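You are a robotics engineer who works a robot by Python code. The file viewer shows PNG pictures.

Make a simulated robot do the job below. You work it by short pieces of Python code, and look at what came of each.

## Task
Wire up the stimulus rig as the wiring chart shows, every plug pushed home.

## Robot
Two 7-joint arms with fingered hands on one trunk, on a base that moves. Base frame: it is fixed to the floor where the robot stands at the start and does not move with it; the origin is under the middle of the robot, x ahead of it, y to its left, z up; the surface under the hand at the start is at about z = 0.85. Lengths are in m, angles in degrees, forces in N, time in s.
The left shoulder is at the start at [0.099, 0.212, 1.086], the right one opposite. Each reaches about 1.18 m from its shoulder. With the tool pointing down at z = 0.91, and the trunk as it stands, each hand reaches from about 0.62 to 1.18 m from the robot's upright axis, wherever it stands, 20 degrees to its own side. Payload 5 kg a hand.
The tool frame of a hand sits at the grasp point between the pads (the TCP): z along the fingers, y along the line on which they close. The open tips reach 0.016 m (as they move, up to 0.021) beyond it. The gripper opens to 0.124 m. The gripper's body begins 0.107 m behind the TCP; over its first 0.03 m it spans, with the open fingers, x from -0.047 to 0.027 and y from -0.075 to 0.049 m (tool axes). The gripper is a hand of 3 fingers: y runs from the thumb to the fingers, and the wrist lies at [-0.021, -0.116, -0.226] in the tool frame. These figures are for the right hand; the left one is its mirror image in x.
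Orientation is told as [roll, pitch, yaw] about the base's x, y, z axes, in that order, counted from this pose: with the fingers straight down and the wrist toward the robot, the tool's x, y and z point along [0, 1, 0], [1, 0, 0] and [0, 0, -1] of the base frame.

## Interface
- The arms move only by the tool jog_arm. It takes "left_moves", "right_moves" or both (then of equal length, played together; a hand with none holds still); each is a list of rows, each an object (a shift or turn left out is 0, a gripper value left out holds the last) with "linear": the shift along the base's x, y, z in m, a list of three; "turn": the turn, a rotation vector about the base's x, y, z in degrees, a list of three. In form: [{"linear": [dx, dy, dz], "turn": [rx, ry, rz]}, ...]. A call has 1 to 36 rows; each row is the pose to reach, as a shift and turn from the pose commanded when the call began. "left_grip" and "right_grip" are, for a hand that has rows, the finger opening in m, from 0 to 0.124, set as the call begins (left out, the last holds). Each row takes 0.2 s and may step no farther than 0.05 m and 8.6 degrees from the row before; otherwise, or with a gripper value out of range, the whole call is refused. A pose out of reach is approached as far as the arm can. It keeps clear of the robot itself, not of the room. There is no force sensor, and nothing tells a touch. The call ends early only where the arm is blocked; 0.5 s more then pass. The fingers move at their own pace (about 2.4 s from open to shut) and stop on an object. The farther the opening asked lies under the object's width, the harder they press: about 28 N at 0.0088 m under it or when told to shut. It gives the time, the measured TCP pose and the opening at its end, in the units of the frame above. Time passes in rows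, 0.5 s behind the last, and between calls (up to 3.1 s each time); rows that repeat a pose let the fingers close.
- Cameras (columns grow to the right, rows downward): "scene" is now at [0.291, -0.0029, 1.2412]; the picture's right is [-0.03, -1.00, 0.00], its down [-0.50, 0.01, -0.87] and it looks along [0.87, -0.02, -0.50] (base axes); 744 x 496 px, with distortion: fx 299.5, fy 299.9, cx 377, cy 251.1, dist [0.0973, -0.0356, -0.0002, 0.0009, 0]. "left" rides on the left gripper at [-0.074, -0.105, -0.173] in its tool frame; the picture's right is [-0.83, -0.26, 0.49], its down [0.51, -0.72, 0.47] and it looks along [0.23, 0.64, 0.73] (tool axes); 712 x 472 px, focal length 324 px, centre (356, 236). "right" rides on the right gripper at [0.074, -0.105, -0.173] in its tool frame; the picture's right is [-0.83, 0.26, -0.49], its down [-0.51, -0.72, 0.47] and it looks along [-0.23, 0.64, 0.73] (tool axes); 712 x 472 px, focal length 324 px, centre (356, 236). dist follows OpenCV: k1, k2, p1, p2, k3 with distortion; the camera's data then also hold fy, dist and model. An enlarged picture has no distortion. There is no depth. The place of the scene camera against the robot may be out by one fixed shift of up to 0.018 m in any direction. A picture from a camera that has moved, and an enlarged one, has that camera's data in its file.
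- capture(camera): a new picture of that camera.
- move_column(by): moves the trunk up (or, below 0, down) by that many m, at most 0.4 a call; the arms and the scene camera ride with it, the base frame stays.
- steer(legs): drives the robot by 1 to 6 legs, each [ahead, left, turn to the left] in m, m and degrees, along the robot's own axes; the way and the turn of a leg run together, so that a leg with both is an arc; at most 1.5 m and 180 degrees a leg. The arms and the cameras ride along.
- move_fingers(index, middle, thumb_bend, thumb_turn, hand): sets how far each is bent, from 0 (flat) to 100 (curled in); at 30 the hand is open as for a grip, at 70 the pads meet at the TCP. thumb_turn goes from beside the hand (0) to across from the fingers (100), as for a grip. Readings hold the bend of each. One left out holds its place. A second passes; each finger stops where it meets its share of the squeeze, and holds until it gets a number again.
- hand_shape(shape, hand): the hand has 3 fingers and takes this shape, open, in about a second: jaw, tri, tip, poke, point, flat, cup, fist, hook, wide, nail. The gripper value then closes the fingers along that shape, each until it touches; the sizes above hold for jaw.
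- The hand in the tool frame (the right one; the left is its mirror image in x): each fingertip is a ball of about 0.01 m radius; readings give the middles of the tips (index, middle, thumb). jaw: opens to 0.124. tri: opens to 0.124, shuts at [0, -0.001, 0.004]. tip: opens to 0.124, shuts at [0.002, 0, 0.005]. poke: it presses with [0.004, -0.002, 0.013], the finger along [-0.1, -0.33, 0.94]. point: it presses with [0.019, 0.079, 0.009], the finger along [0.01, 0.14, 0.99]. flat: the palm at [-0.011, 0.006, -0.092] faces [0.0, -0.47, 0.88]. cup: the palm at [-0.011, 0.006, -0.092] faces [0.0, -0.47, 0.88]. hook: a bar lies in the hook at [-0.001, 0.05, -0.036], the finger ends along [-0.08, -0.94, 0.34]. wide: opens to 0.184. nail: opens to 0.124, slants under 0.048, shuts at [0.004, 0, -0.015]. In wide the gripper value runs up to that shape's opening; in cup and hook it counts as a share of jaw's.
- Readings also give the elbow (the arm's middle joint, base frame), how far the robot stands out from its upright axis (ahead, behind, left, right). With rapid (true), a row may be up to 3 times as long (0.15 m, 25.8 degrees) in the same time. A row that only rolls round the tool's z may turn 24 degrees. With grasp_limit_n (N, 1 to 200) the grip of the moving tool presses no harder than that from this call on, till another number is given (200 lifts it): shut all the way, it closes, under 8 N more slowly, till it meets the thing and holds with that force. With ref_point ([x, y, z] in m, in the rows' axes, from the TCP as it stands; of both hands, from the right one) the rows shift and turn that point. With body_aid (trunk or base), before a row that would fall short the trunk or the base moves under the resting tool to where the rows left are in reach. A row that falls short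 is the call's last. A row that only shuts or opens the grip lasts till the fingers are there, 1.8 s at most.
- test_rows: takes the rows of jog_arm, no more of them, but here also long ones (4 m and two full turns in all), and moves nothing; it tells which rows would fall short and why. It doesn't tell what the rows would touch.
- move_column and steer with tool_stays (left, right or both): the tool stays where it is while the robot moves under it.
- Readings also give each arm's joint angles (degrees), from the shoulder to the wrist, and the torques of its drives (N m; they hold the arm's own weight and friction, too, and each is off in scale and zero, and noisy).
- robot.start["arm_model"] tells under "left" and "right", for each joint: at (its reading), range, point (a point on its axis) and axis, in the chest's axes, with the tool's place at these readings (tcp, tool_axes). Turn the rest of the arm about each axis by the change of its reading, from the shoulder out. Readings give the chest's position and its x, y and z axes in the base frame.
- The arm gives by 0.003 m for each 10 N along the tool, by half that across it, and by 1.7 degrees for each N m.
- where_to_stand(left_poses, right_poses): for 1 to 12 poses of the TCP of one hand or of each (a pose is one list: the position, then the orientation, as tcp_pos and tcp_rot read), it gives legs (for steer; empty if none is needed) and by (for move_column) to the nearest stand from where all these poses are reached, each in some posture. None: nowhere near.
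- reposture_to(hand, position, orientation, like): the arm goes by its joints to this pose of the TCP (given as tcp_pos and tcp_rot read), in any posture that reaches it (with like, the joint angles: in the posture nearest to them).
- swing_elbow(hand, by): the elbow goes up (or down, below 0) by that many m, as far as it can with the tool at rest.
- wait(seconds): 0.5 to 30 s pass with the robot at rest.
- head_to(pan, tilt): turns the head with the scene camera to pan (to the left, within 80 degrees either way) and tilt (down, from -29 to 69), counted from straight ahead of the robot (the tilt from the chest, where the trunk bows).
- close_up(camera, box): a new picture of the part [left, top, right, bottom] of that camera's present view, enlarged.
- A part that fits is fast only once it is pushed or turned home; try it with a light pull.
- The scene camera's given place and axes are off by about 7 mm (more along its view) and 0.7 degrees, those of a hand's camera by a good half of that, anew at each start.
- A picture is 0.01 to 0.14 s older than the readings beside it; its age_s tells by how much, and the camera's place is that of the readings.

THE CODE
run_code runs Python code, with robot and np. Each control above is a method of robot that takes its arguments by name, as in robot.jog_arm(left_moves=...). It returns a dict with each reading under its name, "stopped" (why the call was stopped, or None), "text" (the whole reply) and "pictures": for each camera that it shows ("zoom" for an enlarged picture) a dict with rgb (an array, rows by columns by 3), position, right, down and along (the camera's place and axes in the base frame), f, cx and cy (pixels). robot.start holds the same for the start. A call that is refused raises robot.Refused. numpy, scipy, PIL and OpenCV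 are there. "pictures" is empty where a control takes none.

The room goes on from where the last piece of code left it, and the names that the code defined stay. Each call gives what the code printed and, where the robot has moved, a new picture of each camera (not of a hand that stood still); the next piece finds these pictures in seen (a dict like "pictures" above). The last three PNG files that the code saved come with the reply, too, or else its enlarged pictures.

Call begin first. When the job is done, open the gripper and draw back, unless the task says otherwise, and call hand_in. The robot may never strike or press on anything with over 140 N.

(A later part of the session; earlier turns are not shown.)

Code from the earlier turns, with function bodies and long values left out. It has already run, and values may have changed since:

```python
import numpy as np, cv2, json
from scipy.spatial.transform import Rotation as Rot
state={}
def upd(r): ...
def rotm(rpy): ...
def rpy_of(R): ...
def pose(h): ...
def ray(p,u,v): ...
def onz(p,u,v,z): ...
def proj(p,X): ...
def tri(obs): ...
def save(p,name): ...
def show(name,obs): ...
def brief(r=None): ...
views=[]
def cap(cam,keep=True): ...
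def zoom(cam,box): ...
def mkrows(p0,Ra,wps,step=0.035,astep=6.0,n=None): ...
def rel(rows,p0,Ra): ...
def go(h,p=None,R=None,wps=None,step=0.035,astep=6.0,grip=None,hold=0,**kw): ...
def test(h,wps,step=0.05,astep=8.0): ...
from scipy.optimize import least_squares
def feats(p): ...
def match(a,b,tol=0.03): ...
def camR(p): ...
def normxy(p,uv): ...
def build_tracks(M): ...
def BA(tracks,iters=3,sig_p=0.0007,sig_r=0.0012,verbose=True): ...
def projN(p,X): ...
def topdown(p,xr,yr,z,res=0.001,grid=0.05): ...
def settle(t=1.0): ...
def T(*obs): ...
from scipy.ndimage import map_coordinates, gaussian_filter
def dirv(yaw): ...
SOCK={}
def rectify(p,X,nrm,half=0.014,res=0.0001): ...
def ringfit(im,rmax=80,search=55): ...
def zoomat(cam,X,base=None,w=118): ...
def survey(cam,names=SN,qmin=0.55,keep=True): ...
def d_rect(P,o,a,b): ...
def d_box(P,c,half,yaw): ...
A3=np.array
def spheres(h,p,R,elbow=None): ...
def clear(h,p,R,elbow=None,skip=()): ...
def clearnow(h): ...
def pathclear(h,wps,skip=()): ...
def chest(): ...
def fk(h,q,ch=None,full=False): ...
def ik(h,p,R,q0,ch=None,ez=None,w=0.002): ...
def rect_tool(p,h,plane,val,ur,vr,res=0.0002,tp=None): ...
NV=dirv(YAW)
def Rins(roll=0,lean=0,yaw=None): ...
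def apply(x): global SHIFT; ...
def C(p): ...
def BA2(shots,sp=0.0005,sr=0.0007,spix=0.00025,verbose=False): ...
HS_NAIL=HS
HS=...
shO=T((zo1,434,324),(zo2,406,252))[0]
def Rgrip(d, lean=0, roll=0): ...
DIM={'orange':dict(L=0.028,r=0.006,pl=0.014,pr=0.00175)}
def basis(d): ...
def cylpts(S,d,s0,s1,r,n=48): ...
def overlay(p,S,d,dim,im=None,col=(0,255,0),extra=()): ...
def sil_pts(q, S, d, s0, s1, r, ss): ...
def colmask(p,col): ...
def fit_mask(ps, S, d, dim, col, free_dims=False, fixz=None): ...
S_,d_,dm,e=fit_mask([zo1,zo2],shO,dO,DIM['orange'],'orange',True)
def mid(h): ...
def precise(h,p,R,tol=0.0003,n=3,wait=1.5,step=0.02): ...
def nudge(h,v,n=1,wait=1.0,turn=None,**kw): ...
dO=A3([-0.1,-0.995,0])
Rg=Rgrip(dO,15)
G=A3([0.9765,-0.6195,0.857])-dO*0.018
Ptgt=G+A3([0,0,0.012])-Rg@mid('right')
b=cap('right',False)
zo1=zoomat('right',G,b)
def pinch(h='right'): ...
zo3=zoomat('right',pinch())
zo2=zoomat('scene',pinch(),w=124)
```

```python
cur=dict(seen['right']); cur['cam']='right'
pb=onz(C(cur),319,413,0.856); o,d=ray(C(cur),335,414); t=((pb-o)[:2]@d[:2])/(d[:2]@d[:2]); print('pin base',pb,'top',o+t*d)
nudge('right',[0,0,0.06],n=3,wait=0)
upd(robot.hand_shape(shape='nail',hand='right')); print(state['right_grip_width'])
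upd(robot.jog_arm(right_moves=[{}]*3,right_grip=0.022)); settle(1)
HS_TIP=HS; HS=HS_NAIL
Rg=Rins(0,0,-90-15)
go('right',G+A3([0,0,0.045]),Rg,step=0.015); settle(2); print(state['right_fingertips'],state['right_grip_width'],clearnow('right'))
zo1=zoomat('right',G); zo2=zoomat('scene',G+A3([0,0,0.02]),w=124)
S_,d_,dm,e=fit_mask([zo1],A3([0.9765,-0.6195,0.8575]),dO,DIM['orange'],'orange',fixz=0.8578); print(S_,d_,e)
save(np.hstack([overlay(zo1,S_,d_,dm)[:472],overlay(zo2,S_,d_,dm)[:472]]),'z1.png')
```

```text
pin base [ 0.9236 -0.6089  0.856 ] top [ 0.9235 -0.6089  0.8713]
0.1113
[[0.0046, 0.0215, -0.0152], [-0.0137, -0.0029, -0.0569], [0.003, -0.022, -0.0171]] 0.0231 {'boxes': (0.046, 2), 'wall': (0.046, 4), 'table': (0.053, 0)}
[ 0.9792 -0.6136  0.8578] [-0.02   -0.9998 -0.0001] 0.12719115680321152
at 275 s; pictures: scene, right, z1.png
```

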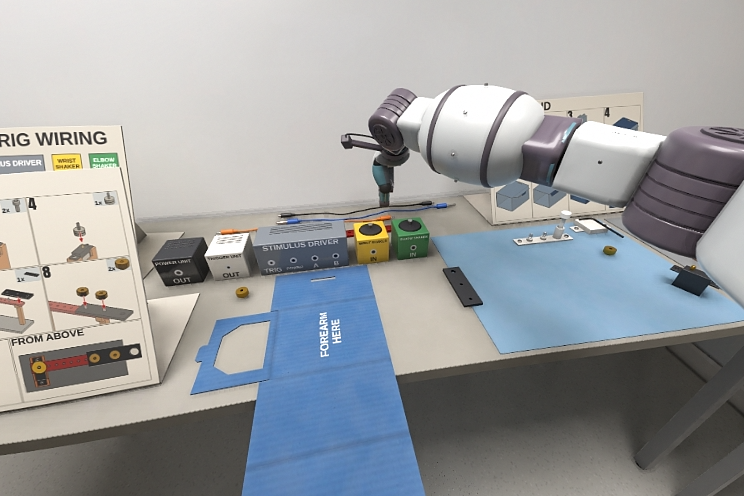

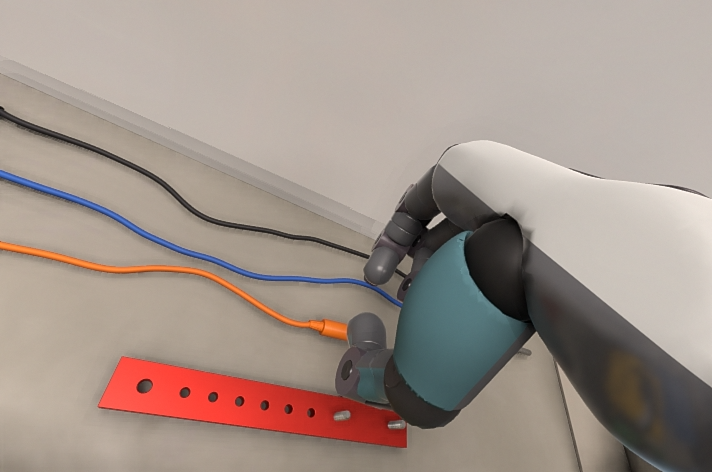

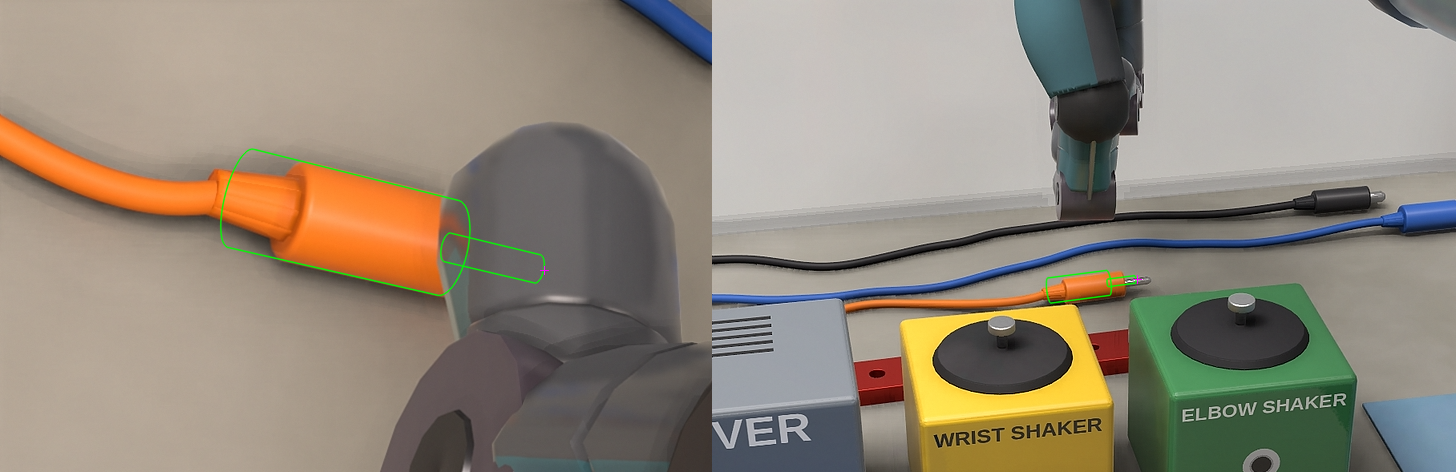

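```python
def tq(h='right',n=1): return A3(state[h+'_joint torques'])
def jac(h):
    q=A3(state[h+'_joint angles'],float); P0,R0_=fk(h,q); J=np.zeros((6,7))
    for i in range(7):
        dq=q.copy(); dq[i]+=0.01; P1,R1=fk(h,dq); J[:3,i]=(P1-P0)/np.radians(0.01); J[3:,i]=Rot.from_matrix(R1@R0_.T).as_rotvec()/np.radians(0.01)
    return J
TW=1/A3([0.35,0.35,0.25,0.2,0.05,0.05,0.04])
def force(h,t0,t1=None):
    # outside force on the hand, from the change of the drive torques
    t1=tq(h) if t1 is None else t1; J=jac(h)[:3]
    return -np.linalg.lstsq(J.T*TW[:,None],(t1-t0)*TW,rcond=None)[0]
def touchdown(h='right',stepz=0.001,nmax=10,fz=1.5):
    nudge(h,[0,0,-stepz],wait=0.5); t0=tq(h)
    for i in range(nmax):
        nudge(h,[0,0,-stepz],wait=0.5); F=force(h,t0); print('  ball',pinch(h),'F',np.round(F,1))
        if F[2]>fz: return True
    return False
Rg=Rins(0,0,-90-18); G=A3([0.9793,-0.601,0.8578])
go('right',G+A3([0,0,0.03])-Rg@mid('right'),Rg,step=0.01); settle(1.5)
go('right',G+A3([0,0,0.0105])-Rg@mid('right'),Rg,step=0.006); settle(1.5)
print(touchdown())
zo1=zoomat('right',G)
r=upd(robot.jog_arm(right_moves=[{}]*8,right_grip=0.0,grasp_limit_n=5)); settle(1.0)
print(state['right_grip_width'],state['right_fingertips'])
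zo2=zoomat('right',G)
nudge('right',[0,0,0.032],n=4,wait=1.5); print(state['right_grip_width'],state['right_fingertips'])
zo3=zoomat('right',pinch()); zo4=zoomat('scene',pinch(),w=124)
save(np.vstack([np.hstack([zo1['rgb'],zo2['rgb']]),np.hstack([zo3['rgb'],zo4['rgb'][:472,:712]])]),'z1.png')
```

```text
ball [ 0.9786 -0.6003  0.8674] F [ 0.3 -0.2 -0.6]
  ball [ 0.9787 -0.6018  0.8657] F [ 0.1 -0.2 -0. ]
  ball [ 0.9798 -0.6014  0.8648] F [ 0.2 -0.3  0.1]
  ball [ 0.9783 -0.6013  0.8633] F [ 0.4 -0.2 -0.6]
  ball [ 0.9789 -0.6007  0.8617] F [ 0.1 -0.1  0.4]
  ball [ 0.9785 -0.6018  0.8617] F [ 0.3 -0.   0.8]
  ball [ 0.9787 -0.6017  0.8611] F [-0.1  0.1  2.8]
True
0.0059 [[0.0054, 0.0122, -0.0132], [-0.0126, -0.0035, -0.0687], [0.0034, -0.0155, -0.0175]]
0.0057 [[0.0054, 0.0122, -0.0132], [-0.0126, -0.0035, -0.0687], [0.0034, -0.0155, -0.0175]]
at 294 s; pictures: scene, right, z1.png
```

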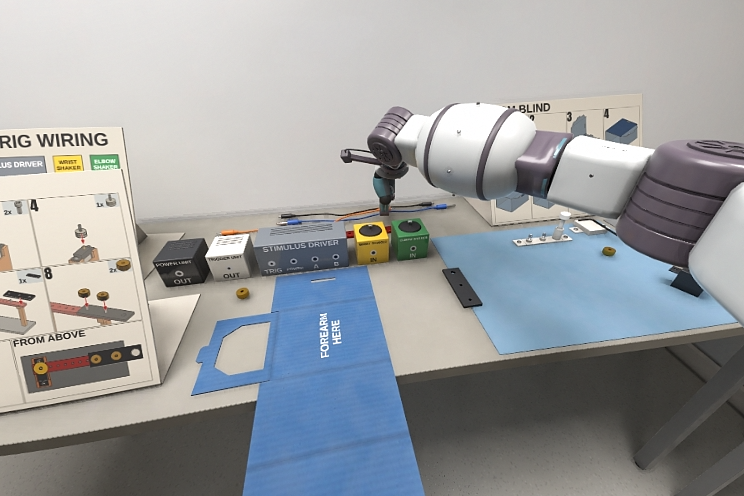

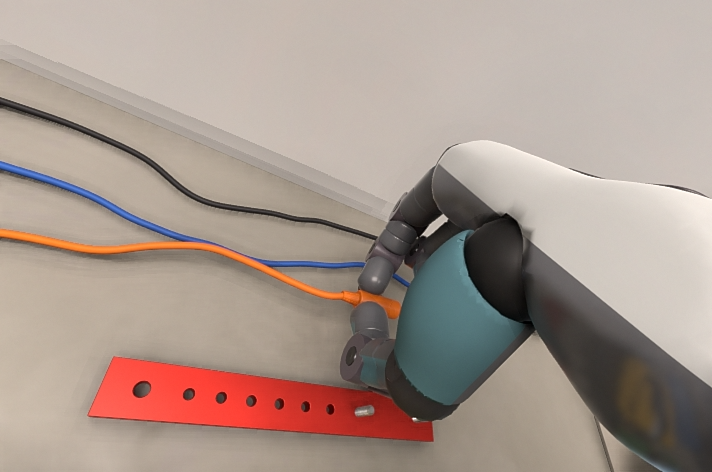

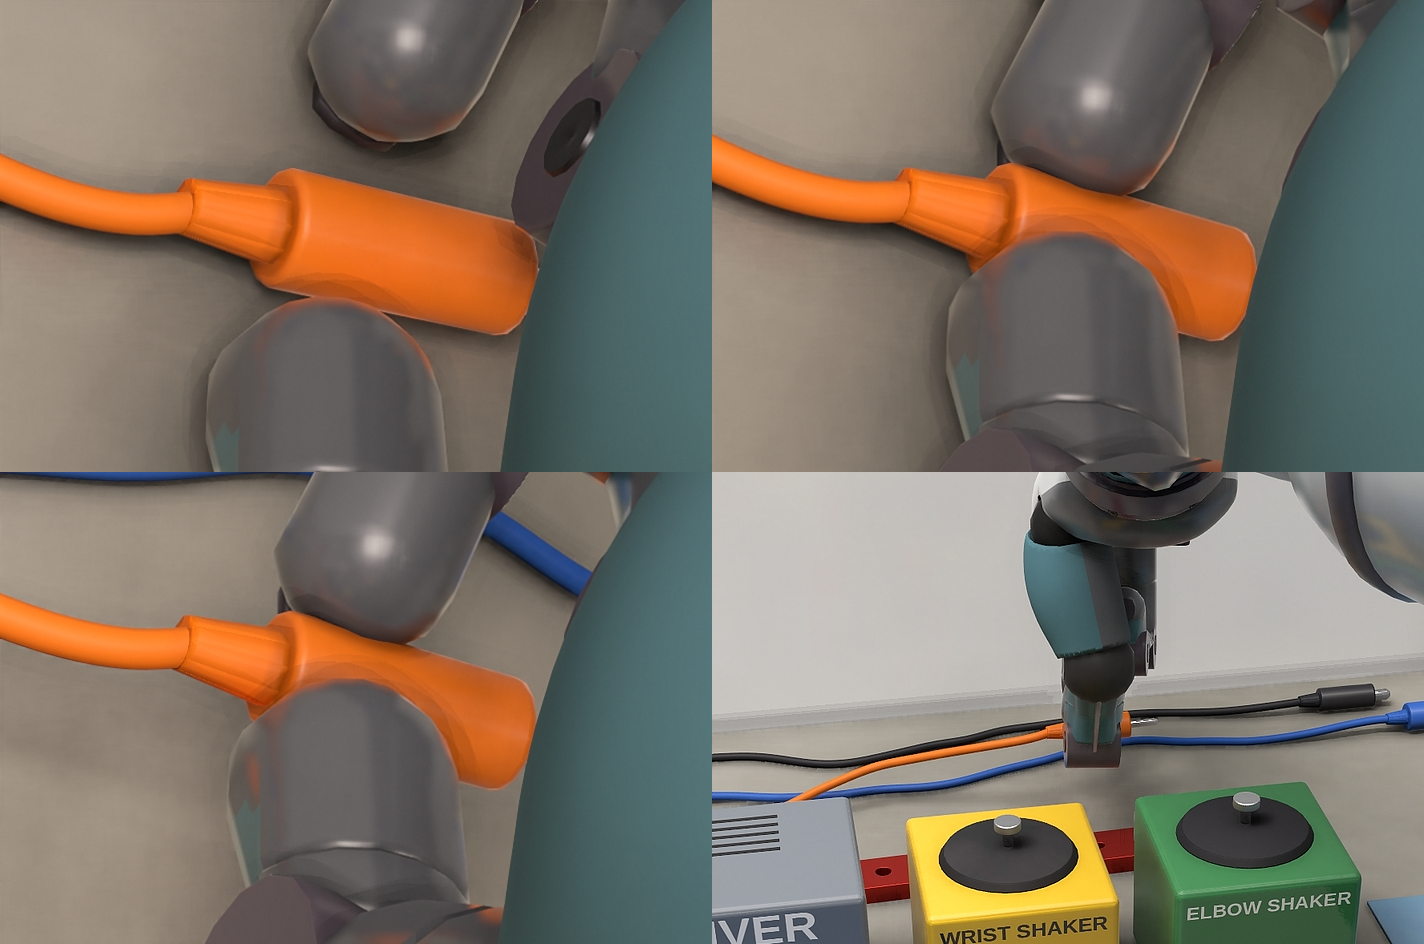

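```python
def intool(S,d,tp): return tp[1].T@(S-tp[0]),tp[1].T@d
def fromtool(s,dd,tp): return tp[0]+tp[1]@s,tp[1]@dd
tp=pose('right')
S_,d_,dm,e=fit_mask([zo3,zo4],pinch()+A3([0,-0.02,-0.006]),A3([-0.05,-1,0]),DIM['orange'],'orange'); print(intool(S_,d_,tp),e)
save(np.hstack([overlay(zo3,S_,d_,dm)[:472],overlay(zo4,S_,d_,dm)[:472]]),'z1.png')
go('right',wps=[([0.98,-0.57,0.97],Rg),([0.975,-0.49,1.1],Rg)],step=0.015); settle(1); brief()
```

```text
(array([-0.0145,  0.0072, -0.0104]), array([-0.9691,  0.2461,  0.0146])) 1.5679756100212374
left [0.5796, -0.1527, 1.2795] [-0.4, 0.3, -25.3] w 0.0231 nail q [155.6, 64.8, -74.0, 115.7, 102.0, -92.6, 35.9] elb [0.3265, 0.248, 1.2565]
right [0.9755, -0.4894, 1.0993] [0.0, -0.1, -18.1] w 0.0057 nail q [134.7, 16.8, -82.3, 60.1, 62.8, -83.3, 55.5] elb [0.5053, -0.7182, 1.2128]
t 298.9 base [-0.0141, -0.3566, -5.1] chest [0.0591, -0.3628, 1.1363] trunk [-0.314, 0.249] out [1.067, 0.291, 0.717, 0.403]
at 299 s; pictures: scene, right, z1.png
```

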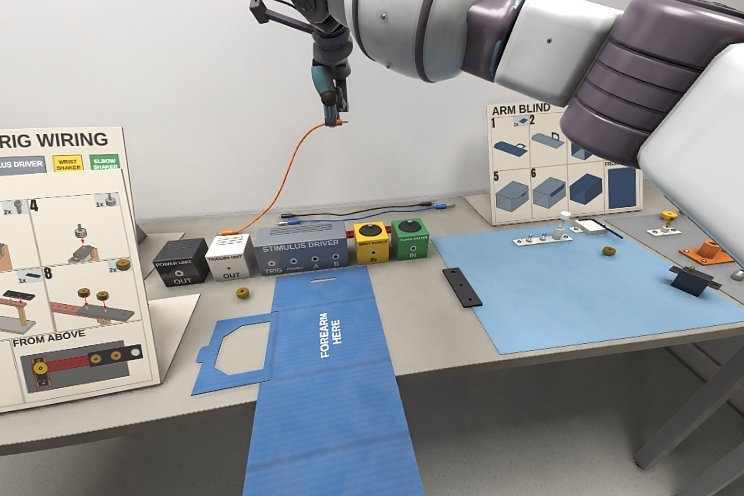

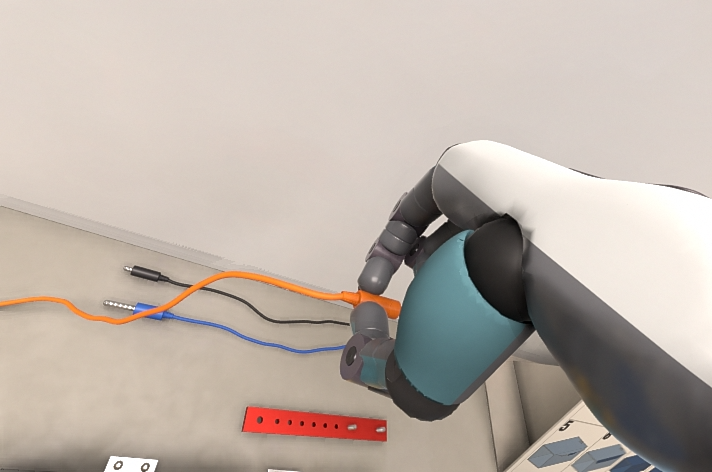

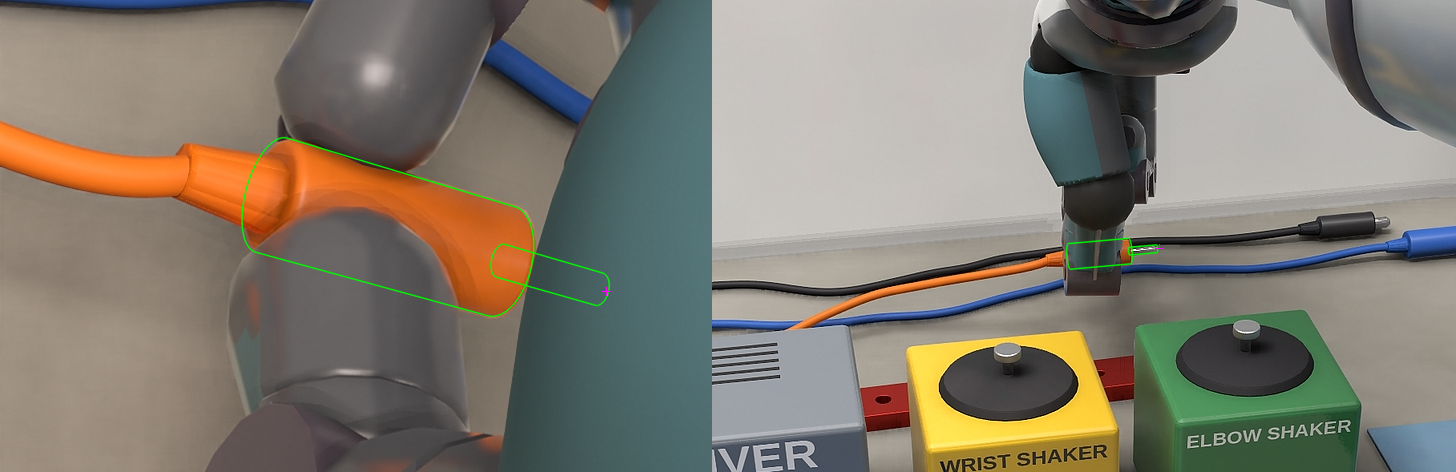

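```python
go('right',[0.97,-0.43,1.18],Rg,step=0.015)
r=robot.move_column(by=0.2); brief(r); settle(2)
upd(robot.head_to(pan=-5,tilt=25)); settle(1)
```

```text
left [0.5836, -0.1511, 1.4785] [-0.2, 0.1, -25.3] w 0.0231 nail q [113.6, 54.8, -44.3, 110.6, 89.6, -105.9, 33.8] elb [0.3688, 0.2008, 1.3845]
right [0.9725, -0.4315, 1.3794] [0.0, 0.1, -18.0] w 0.005 nail q [115.6, -3.3, -48.1, 32.2, 32.8, -89.1, 37.2] elb [0.479, -0.5586, 1.4184]
t 303.9 base [-0.0139, -0.3566, -5.1] chest [0.0124, -0.3594, 1.3339] trunk [-0.514, 0.049] out [1.06, 0.26, 0.685, 0.286]
at 308 s; pictures: scene, right, left
```

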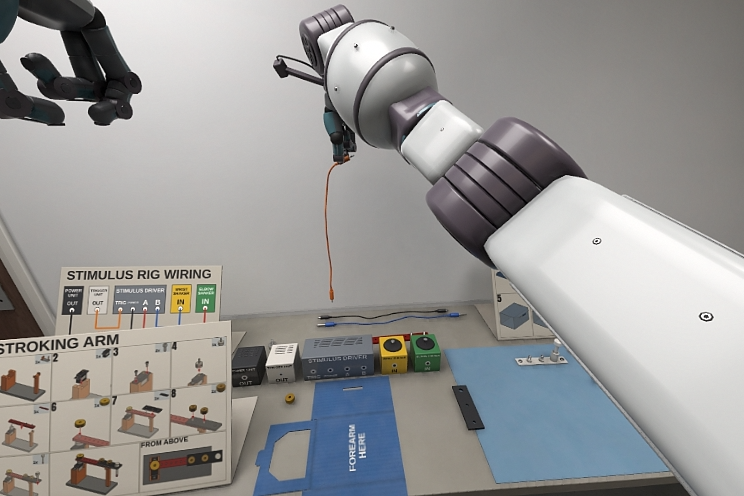

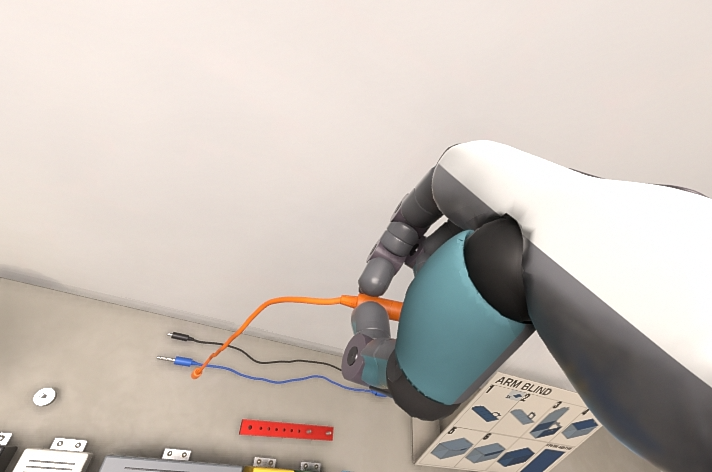

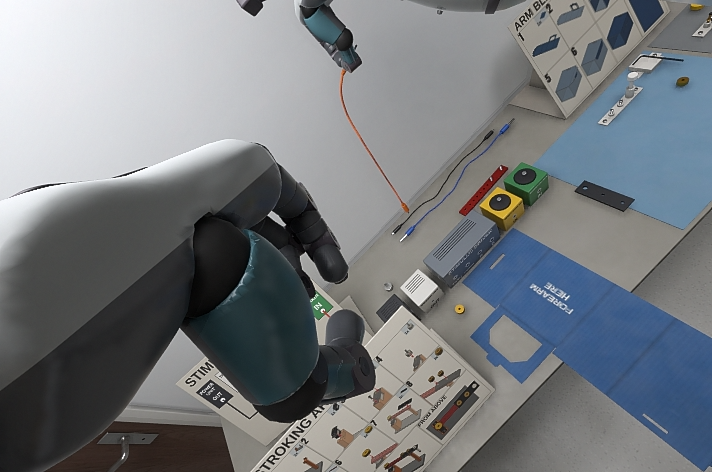

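```python
s_=dict(seen['scene'],cam='scene'); l_=dict(seen['left'],cam='left'); print('hanging tip',T((s_,332,302),(l_,409,213)),pinch())
go('left',[0.55,-0.0,1.45],rotm([0,0,-35]))
go('right',wps=[([0.85,-0.45,1.38],rotm([0,0,20])),([0.69,-0.47,1.38],Rins(0,0))],step=0.012,astep=4); settle(3); brief()
zo3=zoomat('right',pinch()); zo4=zoomat('scene',pinch(),w=124); zo5=zoomat('left',pinch())
save(np.hstack([z['rgb'][:472,:712] for z in(zo3,zo4,zo5) if z is not None]),'z1.png')
```

```text
hanging tip (array([ 0.9856, -0.3722,  0.9735]), array([0.4, 0.4])) [ 0.9695 -0.4265  1.3962]
OFF TARGET left 0.0044 0.33
left [0.5475, 0.0017, 1.4513] [-0.1, -0.1, -34.7] w 0.0231 nail q [106.9, 74.0, -41.0, 109.0, 101.8, -98.8, 9.9] elb [0.2383, 0.2902, 1.3536]
right [0.6908, -0.4703, 1.3816] [0.1, 0.4, 84.7] w 0.0048 nail q [102.0, 24.4, -42.7, 80.6, 98.4, -102.8, -30.0] elb [0.4379, -0.7849, 1.3126]
t 319.3 base [-0.0141, -0.3566, -5.1] chest [0.0076, -0.3586, 1.3348] trunk [-0.514, 0.049] out [0.794, 0.26, 0.753, 0.483]
at 319 s; pictures: scene, right, left, z1.png
```

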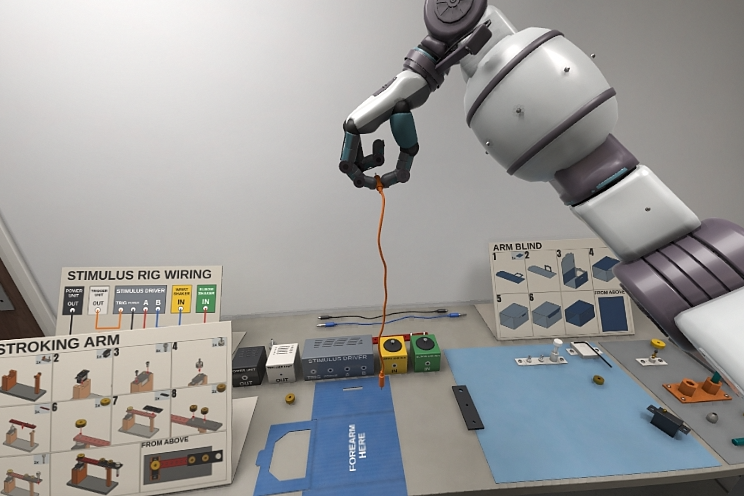

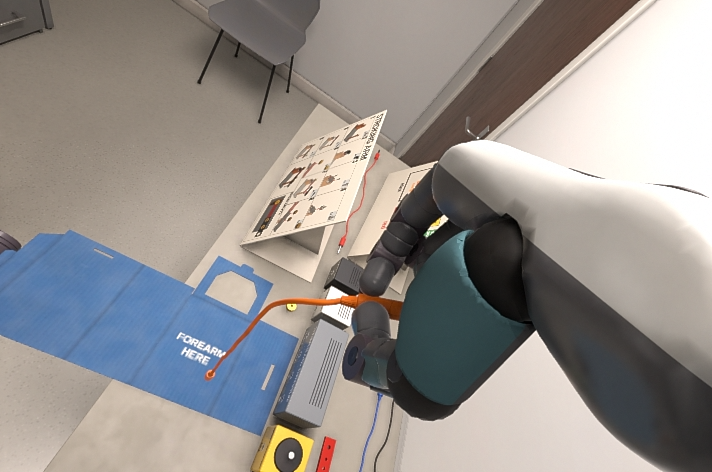

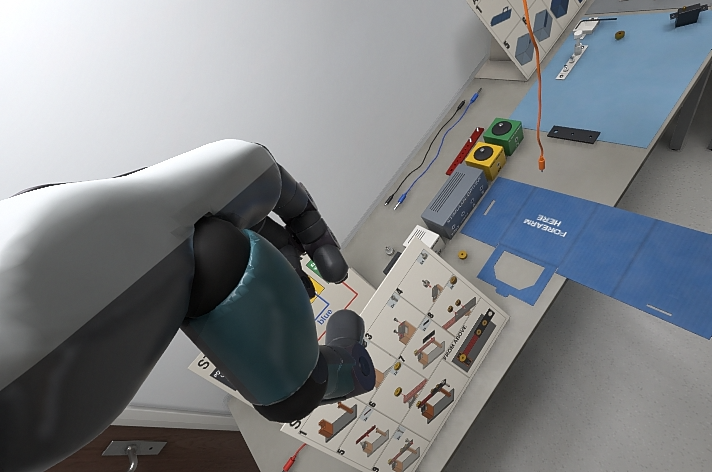

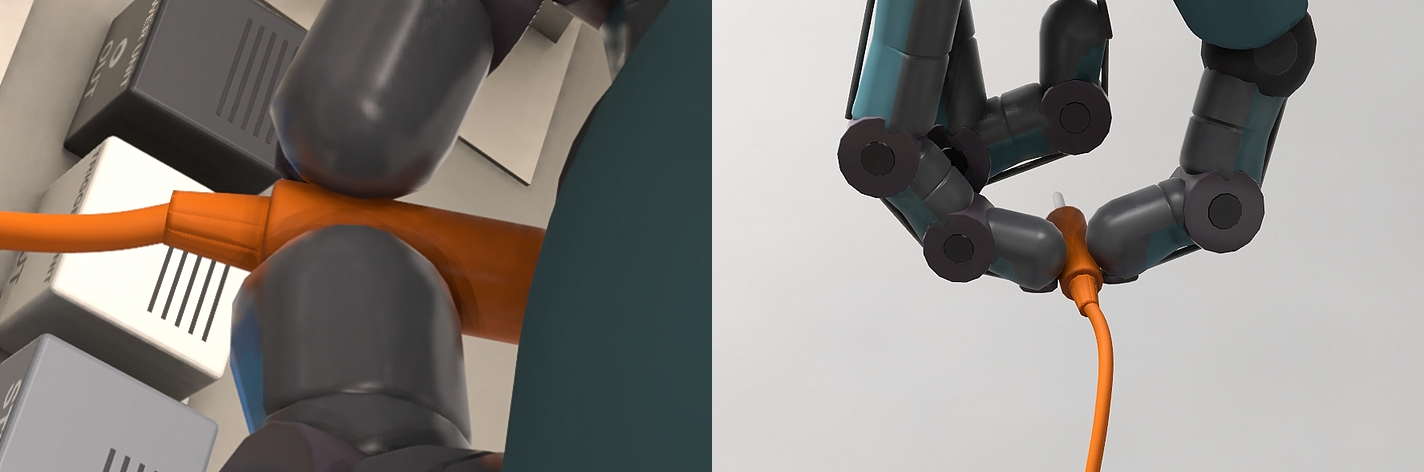

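```python
s_=dict(seen['scene'],cam='scene'); l_=dict(seen['left'],cam='left'); ht=T((s_,382,389),(l_,543,173)); print('hanging tip',ht,pinch())
Ri=Rins(0,0); P_=pose('right')[0]; off=ht[0]-P_
land=A3([0.655,-0.475,0.857])-off
go('right',wps=[(land+A3([0,0,0.02]),Ri)],step=0.012); settle(2)
go('right',wps=[(land,Ri),(land+A3([0,0.04,-0.04]),Ri),(land+A3([0.005,0.10,-0.14]),Ri)],step=0.012)
r=robot.move_column(by=-0.19,tool_stays='right'); brief(r)
upd(robot.head_to(pan=0,tilt=38))
go('right',wps=[([0.71,-0.33,1.02],Ri),([0.72,-0.31,0.95],Ri)],step=0.012); settle(2); brief()
```

```text
hanging tip (array([ 0.6491, -0.4637,  0.9697]), array([1.9, 1.9])) [ 0.6864 -0.4717  1.3971]
left [0.5473, 0.0003, 1.2621] [-0.4, 0.3, -34.6] w 0.0231 nail q [106.6, 68.7, -15.2, 113.4, 100.3, -110.3, 14.6] elb [0.3155, 0.265, 1.1194]
right [0.7005, -0.3811, 1.127] [-0.4, -0.1, 84.7] w 0.0048 nail q [110.8, 19.6, -41.9, 91.7, 91.8, -99.0, -21.3] elb [0.4932, -0.7544, 1.0618]
t 331.6 base [-0.0141, -0.3566, -5.1] chest [0.0561, -0.3623, 1.147] trunk [-0.324, 0.239] out [0.789, 0.289, 0.746, 0.442]
left [0.5485, 0.0009, 1.2597] [-0.4, 0.4, -34.6] w 0.0231 nail q [106.5, 68.8, -15.2, 113.4, 100.3, -110.3, 14.6] elb [0.3155, 0.265, 1.1194]
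right [0.7201, -0.3103, 0.9511] [0.1, 0.0, 84.7] w 0.0045 nail q [98.6, 16.2, -48.7, 91.9, 80.9, -88.5, -25.9] elb [0.4798, -0.7186, 0.9599]
t 338.6 base [-0.0141, -0.3566, -5.1] chest [0.0562, -0.3622, 1.1469] trunk [-0.324, 0.239] out [0.803, 0.289, 0.746, 0.41]
at 339 s; pictures: scene, right, left
```

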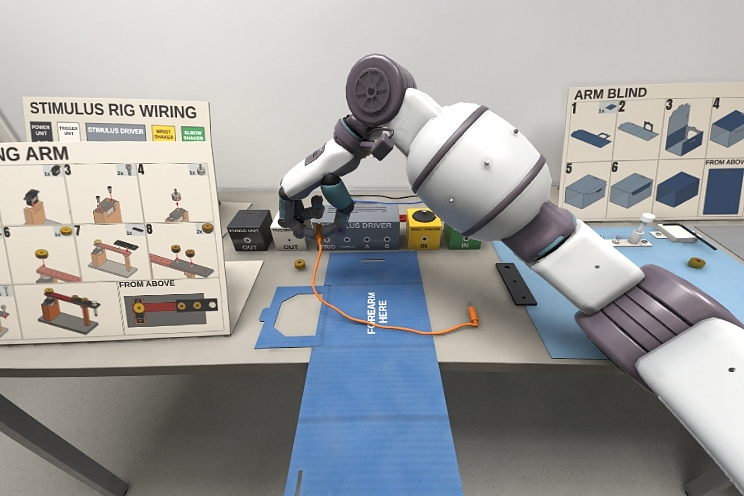

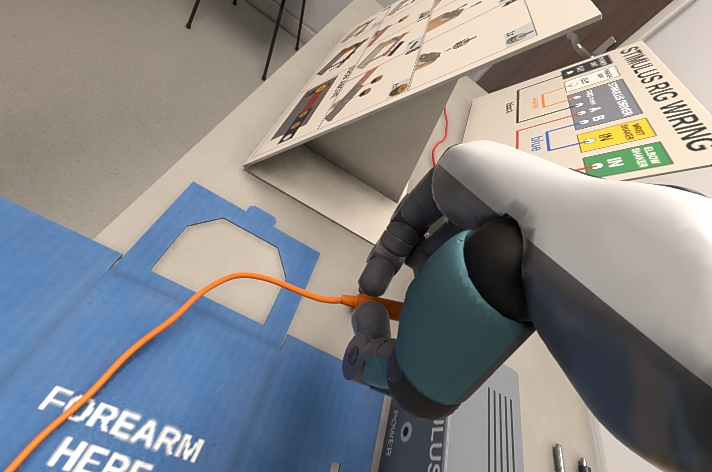

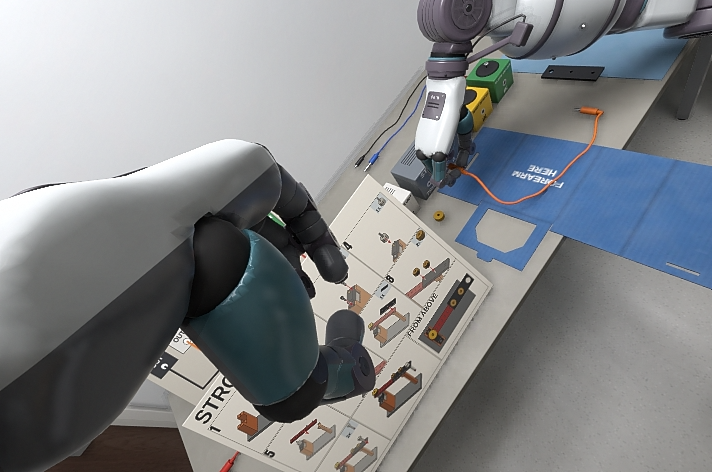

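```python
r=robot.swing_elbow(hand='right',by=0.17); brief(r)
r=robot.swing_elbow(hand='left',by=0.10); brief(r)
Gp=A3([0.725,-0.37,0.8578+0.002])
go('right',Gp+A3([0,0,0.04])-Ri@mid('right'),Ri,step=0.012); settle(1); brief(); print(clearnow('right'))
go('right',Gp+A3([0,0,0.0105])-Ri@mid('right'),Ri,step=0.006); settle(1.5)
print(touchdown())
zo1=zoomat('right',pinch())
upd(robot.jog_arm(right_moves=[{}]*5,right_grip=0.022)); settle(1)
zo2=zoomat('right',pinch()); zo3=zoomat('scene',pinch(),w=124)
save(np.hstack([z['rgb'][:472,:712] for z in(zo1,zo2,zo3)]),'z1.png'); brief()
```

```text
left [0.5494, 0.0011, 1.2604] [-0.4, 0.4, -34.6] w 0.0231 nail q [106.6, 68.7, -15.3, 113.4, 100.2, -110.3, 14.6] elb [0.3155, 0.265, 1.1194]
right [0.7205, -0.3104, 0.9508] [0.1, 0.0, 84.7] w 0.0045 nail q [122.9, 26.3, -84.0, 91.9, 105.7, -62.1, -27.4] elb [0.4831, -0.792, 1.1339]
t 340.4 base [-0.0141, -0.3566, -5.1] chest [0.0575, -0.3628, 1.1471] trunk [-0.324, 0.239] out [0.811, 0.289, 0.746, 0.472]
left [0.5484, 0.0018, 1.2613] [0.0, -0.1, -34.7] w 0.0231 nail q [161.8, 82.0, -82.4, 113.6, 110.4, -91.7, 9.4] elb [0.208, 0.3083, 1.2026]
right [0.7187, -0.3099, 0.9512] [0.2, 0.1, 84.7] w 0.0045 nail q [123.0, 26.2, -84.1, 91.8, 105.9, -62.1, -27.5] elb [0.4835, -0.789, 1.1319]
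t 343.5 base [-0.0141, -0.3566, -5.1] chest [0.0571, -0.3626, 1.1468] trunk [-0.324, 0.239] out [0.811, 0.289, 0.761, 0.472]
left [0.5486, 0.0002, 1.2603] [0.0, -0.1, -34.7] w 0.0231 nail q [161.8, 81.9, -82.1, 113.5, 110.4, -91.8, 9.4] elb [0.2114, 0.3064, 1.2008]
right [0.73, -0.3698, 0.8842] [0.1, 0.0, 84.8] w 0.0045 nail q [118.1, 31.4, -84.9, 92.0, 105.2, -60.6, -34.3] elb [0.4592, -0.8327, 1.0926]
t 346.6 base [-0.0141, -0.3566, -5.1] chest [0.0573, -0.3617, 1.1442] trunk [-0.324, 0.239] out [0.829, 0.29, 0.76, 0.512]
{'table': (0.034, 0), 'boxes': (0.047, 15), 'stroke': (0.154, 4)}
  ball [ 0.7239 -0.3695  0.8673] F [0.1 0.2 0.2]
  ball [ 0.7267 -0.3678  0.866 ] F [ 0.2 -0.3  1.2]
  ball [ 0.7267 -0.3677  0.8658] F [0.7 0.1 2.4]
True
left [0.5485, 0.0002, 1.2603] [0.0, -0.1, -34.7] w 0.0231 nail q [162.0, 81.8, -82.0, 113.3, 110.5, -92.0, 9.5] elb [0.2141, 0.3065, 1.2017]
right [0.7304, -0.3689, 0.8501] [0.1, 0.0, 84.8] w 0.0224 nail q [116.7, 31.2, -86.4, 91.6, 104.4, -58.5, -35.3] elb [0.4592, -0.8285, 1.0805]
t 356.6 base [-0.0141, -0.3566, -5.1] chest [0.0583, -0.3622, 1.1419] trunk [-0.324, 0.239] out [0.83, 0.29, 0.76, 0.51]
at 357 s; pictures: scene, right
```

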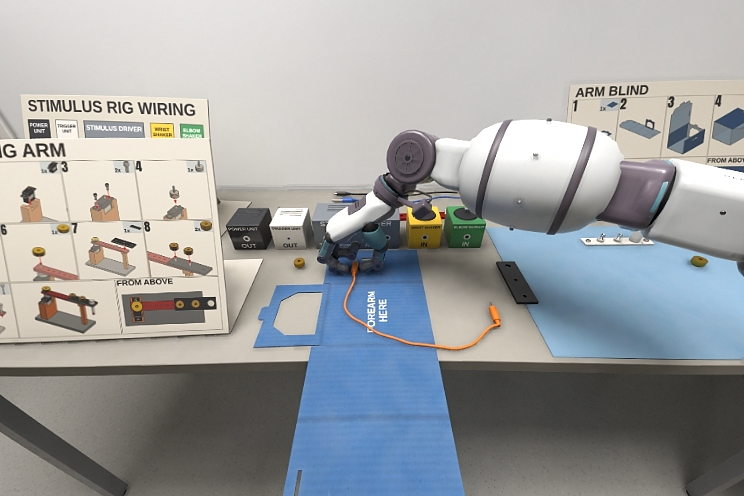

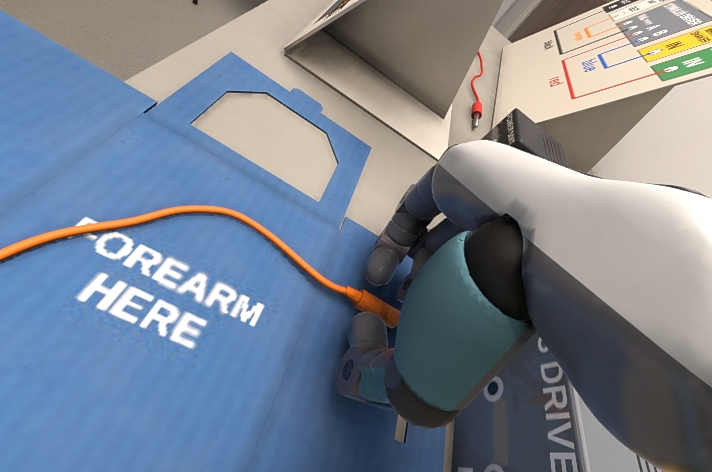

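View /workdir/runs/start0/z1.png

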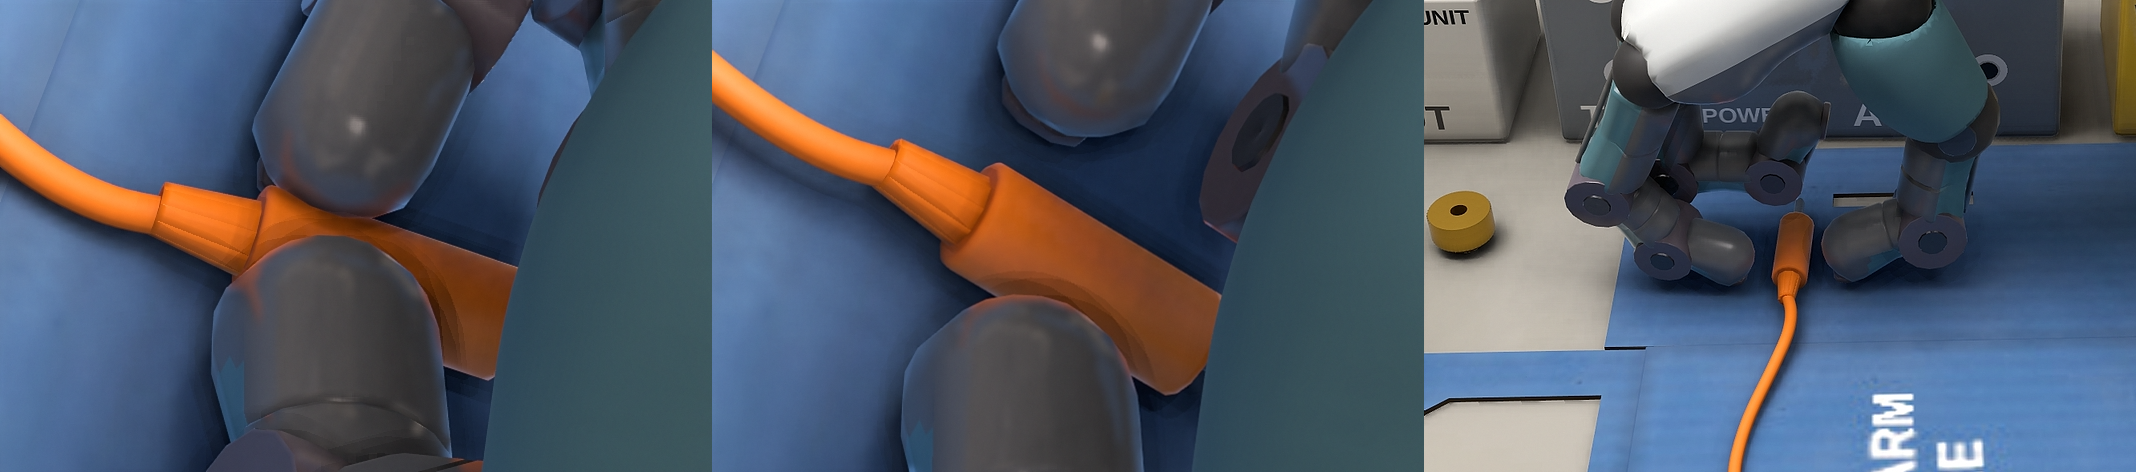

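```python
tp=pose('right')
S_,d_,dm,e=fit_mask([zo2,zo3],pinch()+NV*0.021+A3([0,0,-0.005]),NV,DIM['orange'],'orange'); print(S_,d_,intool(S_,d_,tp),e,mid('right'))
save(np.hstack([overlay(zo2,S_,d_,dm)[:472],overlay(zo3,S_,d_,dm)[:472]]),'z0.png')
G=S_-d_*0.018; dv=G-pinch(); dv[2]=0; print(dv)
nudge('right',[0,0,0.004],wait=0); nudge('right',dv,n=2,wait=0.5); print(touchdown())
r=upd(robot.jog_arm(right_moves=[{}]*8,right_grip=0.0,grasp_limit_n=5)); settle(1.0)
nudge('right',[0,0,0.024],n=3,wait=1.0); print(state['right_grip_width'],state['right_fingertips'])
ims=[]
def two(h='right',cams=('right','scene'),X=None):
    X=pinch(h) if X is None else X
    return [zoomat(c,X,w=124 if c=='scene' else 118) for c in cams]
def row(zs,f=0.7): return np.hstack([cv2.resize(np.asarray(z['rgb'] if isinstance(z,dict) else z)[:472,:712].astype(np.uint8),None,fx=f,fy=f,interpolation=cv2.INTER_AREA) for z in zs if z is not None])
ims.append(row(two()))
for F in(12,25):
    upd(robot.jog_arm(right_moves=[{}]*5,right_grip=0.0,grasp_limit_n=F)); settle(2); print(F,state['right_grip_width'],state['right_fingertips'],state['right_bend']); ims.append(row(two()))
save(np.vstack(ims),'z1.png')
```

```text
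[ 0.7469 -0.3708  0.8594] [ 0.9929 -0.1171 -0.0191] (array([-0.0166, -0.0004, -0.0093]), array([-0.9995, -0.0266,  0.0173])) 0.19123973037502195 [ 0.0033 -0.0007 -0.0161]
[0.002  0.0006 0.    ]
  ball [ 0.7286 -0.3685  0.8674] F [-0.2  0.1 -0.1]
  ball [ 0.7292 -0.368   0.8676] F [-0.2  0.4 -0.8]
  ball [ 0.7296 -0.3679  0.8654] F [ 0.2  0.3 -0.1]
  ball [ 0.7292 -0.3686  0.8654] F [-0.2  0.5 -0.6]
  ball [ 0.7303 -0.3687  0.8644] F [0.  0.3 0. ]
  ball [ 0.7283 -0.368   0.8636] F [0.6 0.5 0.9]
  ball [ 0.7287 -0.3678  0.8634] F [-1.3  0.1  4.3]
True
0.0048 [[0.0065, 0.0119, -0.0142], [-0.0114, -0.0038, -0.0685], [0.0026, -0.015, -0.0167]]
12 0.0041 [[0.0066, 0.0112, -0.0139], [-0.0117, -0.0029, -0.0708], [0.0033, -0.0141, -0.0167]] [75.0, 100.0, 50.0, 100.0]
25 0.0027 [[0.0066, 0.0112, -0.0139], [-0.0117, -0.0029, -0.0708], [0.0034, -0.0123, -0.0169]] [75.0, 100.0, 51.0, 100.0]
at 378 s; pictures: scene, right, z0.png, z1.png
```

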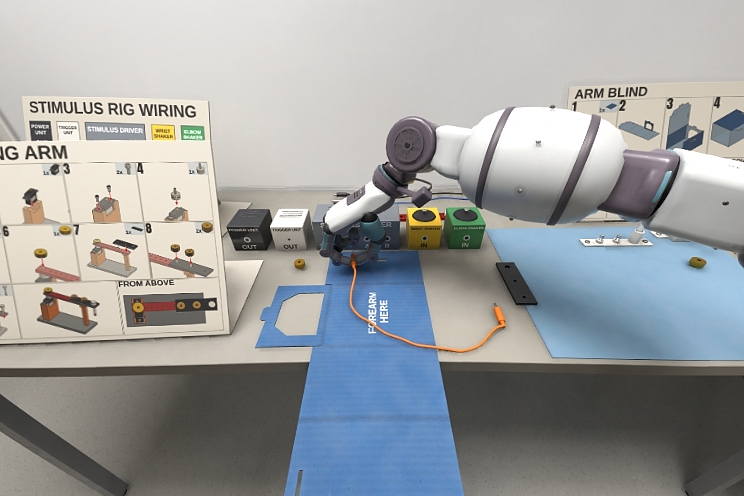

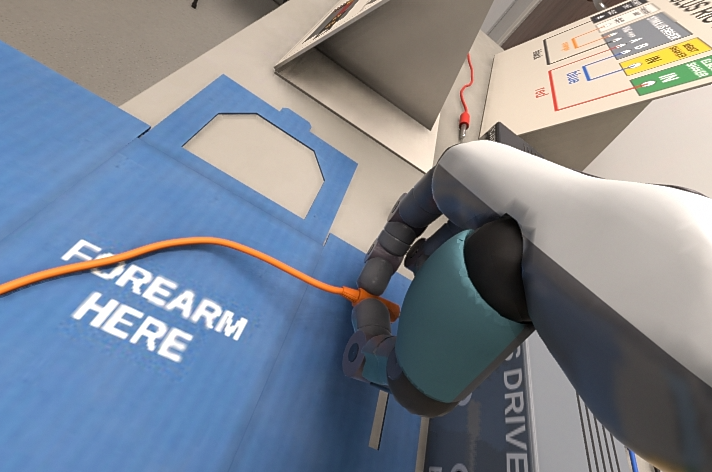

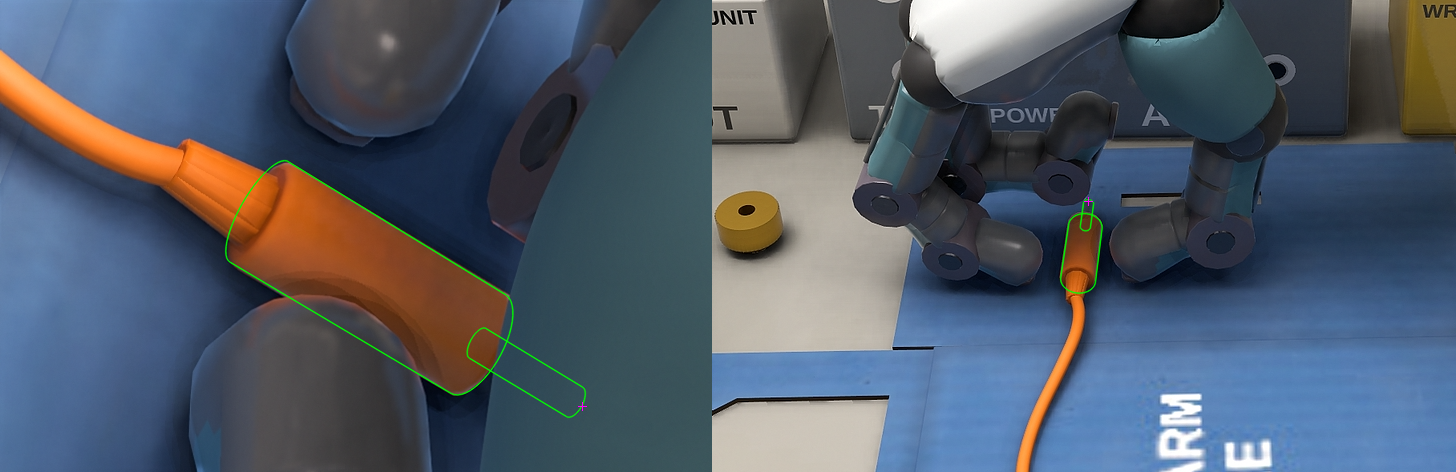

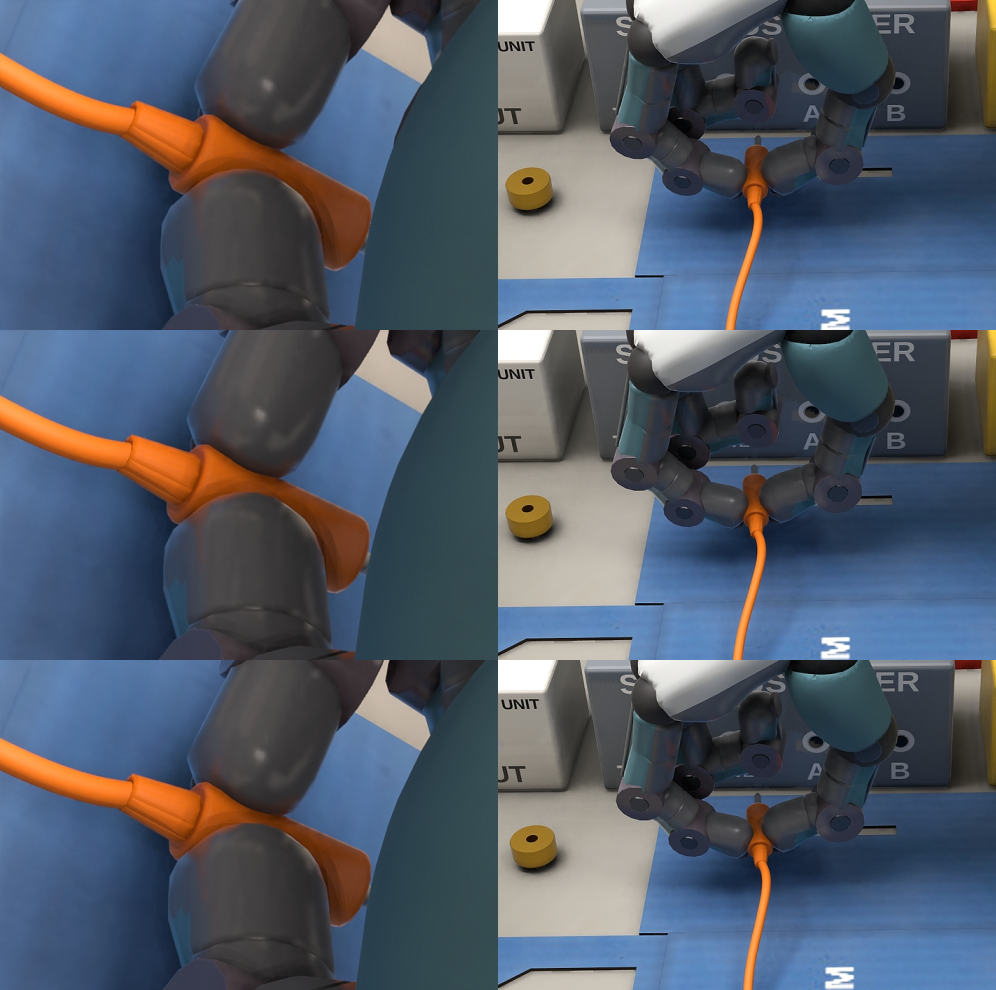

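```python
def topH(p,n,u,v):
    o,d=ray(C(p),u,v); t=((SOCK[n]-o)@NV)/(d@NV); return (o+t*d)[2]-SOCK[n][2]
print('tops',topH(views[20],'tout',288,214),topH(views[20],'A',366,208),topH(views[20],'wrist',425,213))
nudge('right',[0,0,-0.020],n=4,wait=0.5); print(touchdown())
upd(robot.jog_arm(right_moves=[{}]*5,right_grip=0.022)); settle(0.5)
zs=two()
S_,d_,dm,e=fit_mask(zs,pinch()+NV*0.018+A3([0,0,-0.005]),NV,DIM['orange'],'orange'); print(S_,d_,e)
d_[2]=0; G=S_-d_*0.019; Rg=Rgrip(d_,22)
nudge('right',[0,0,0.02],n=2,wait=0)
go('right',G+A3([0,0,0.025])-Rg@mid('right'),Rg,astep=4); settle(1.5)
go('right',G+A3([0,0,0.0105])-Rg@mid('right'),Rg,step=0.006); settle(1.5)
print(touchdown())
ims=[row(two())]
r=upd(robot.jog_arm(right_moves=[{}]*8,right_grip=0.0,grasp_limit_n=5)); settle(1.0); print(state['right_grip_width'],state['right_fingertips'])
ims.append(row(two()))
nudge('right',[0,0,0.024],n=3,wait=1.0); print(state['right_grip_width'],state['right_fingertips'])
ims.append(row(two())); save(np.vstack(ims),'z1.png'); brief()
```

```text
tops 0.0324684652372661 0.04590307316589615 0.0319799068341754
  ball [ 0.7278 -0.3675  0.8629] F [0.4 0.1 0.3]
  ball [ 0.7279 -0.3678  0.8636] F [0.9 0.2 2.2]
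True
[ 0.7463 -0.3701  0.8582] [ 0.9959 -0.0858  0.0281] 0.10585136916867342
  ball [ 0.725  -0.3679  0.8676] F [-0.5  0.1  0.4]
  ball [ 0.7266 -0.3684  0.8664] F [0.2 0.2 0. ]
  ball [ 0.7278 -0.3686  0.8659] F [ 0.4  0.2 -0. ]
  ball [ 0.7276 -0.3681  0.8642] F [-0.2 -0.1  0.2]
  ball [ 0.7273 -0.3691  0.8644] F [0.7 1.6 2.9]
True
0.0054 [[0.0052, 0.0109, -0.0154], [-0.0117, -0.003, -0.0683], [0.0029, -0.0147, -0.0162]]
0.0047 [[0.0064, 0.0109, -0.0134], [-0.0119, -0.0044, -0.0647], [0.0029, -0.0147, -0.0162]]
left [0.5482, 0.0005, 1.2609] [0.0, -0.1, -34.7] w 0.0231 nail q [161.9, 81.8, -82.1, 113.4, 110.4, -91.9, 9.5] elb [0.2117, 0.3075, 1.1992]
right [0.7374, -0.3689, 0.8745] [-22.1, 0.0, 85.3] w 0.0047 nail q [119.6, 35.9, -89.6, 105.3, 81.0, -46.9, -26.3] elb [0.4401, -0.8615, 1.1043]
t 403.0 base [-0.0141, -0.3566, -5.1] chest [0.0579, -0.362, 1.1436] trunk [-0.324, 0.239] out [0.769, 0.29, 0.76, 0.538]
at 403 s; pictures: scene, right, z1.png
```

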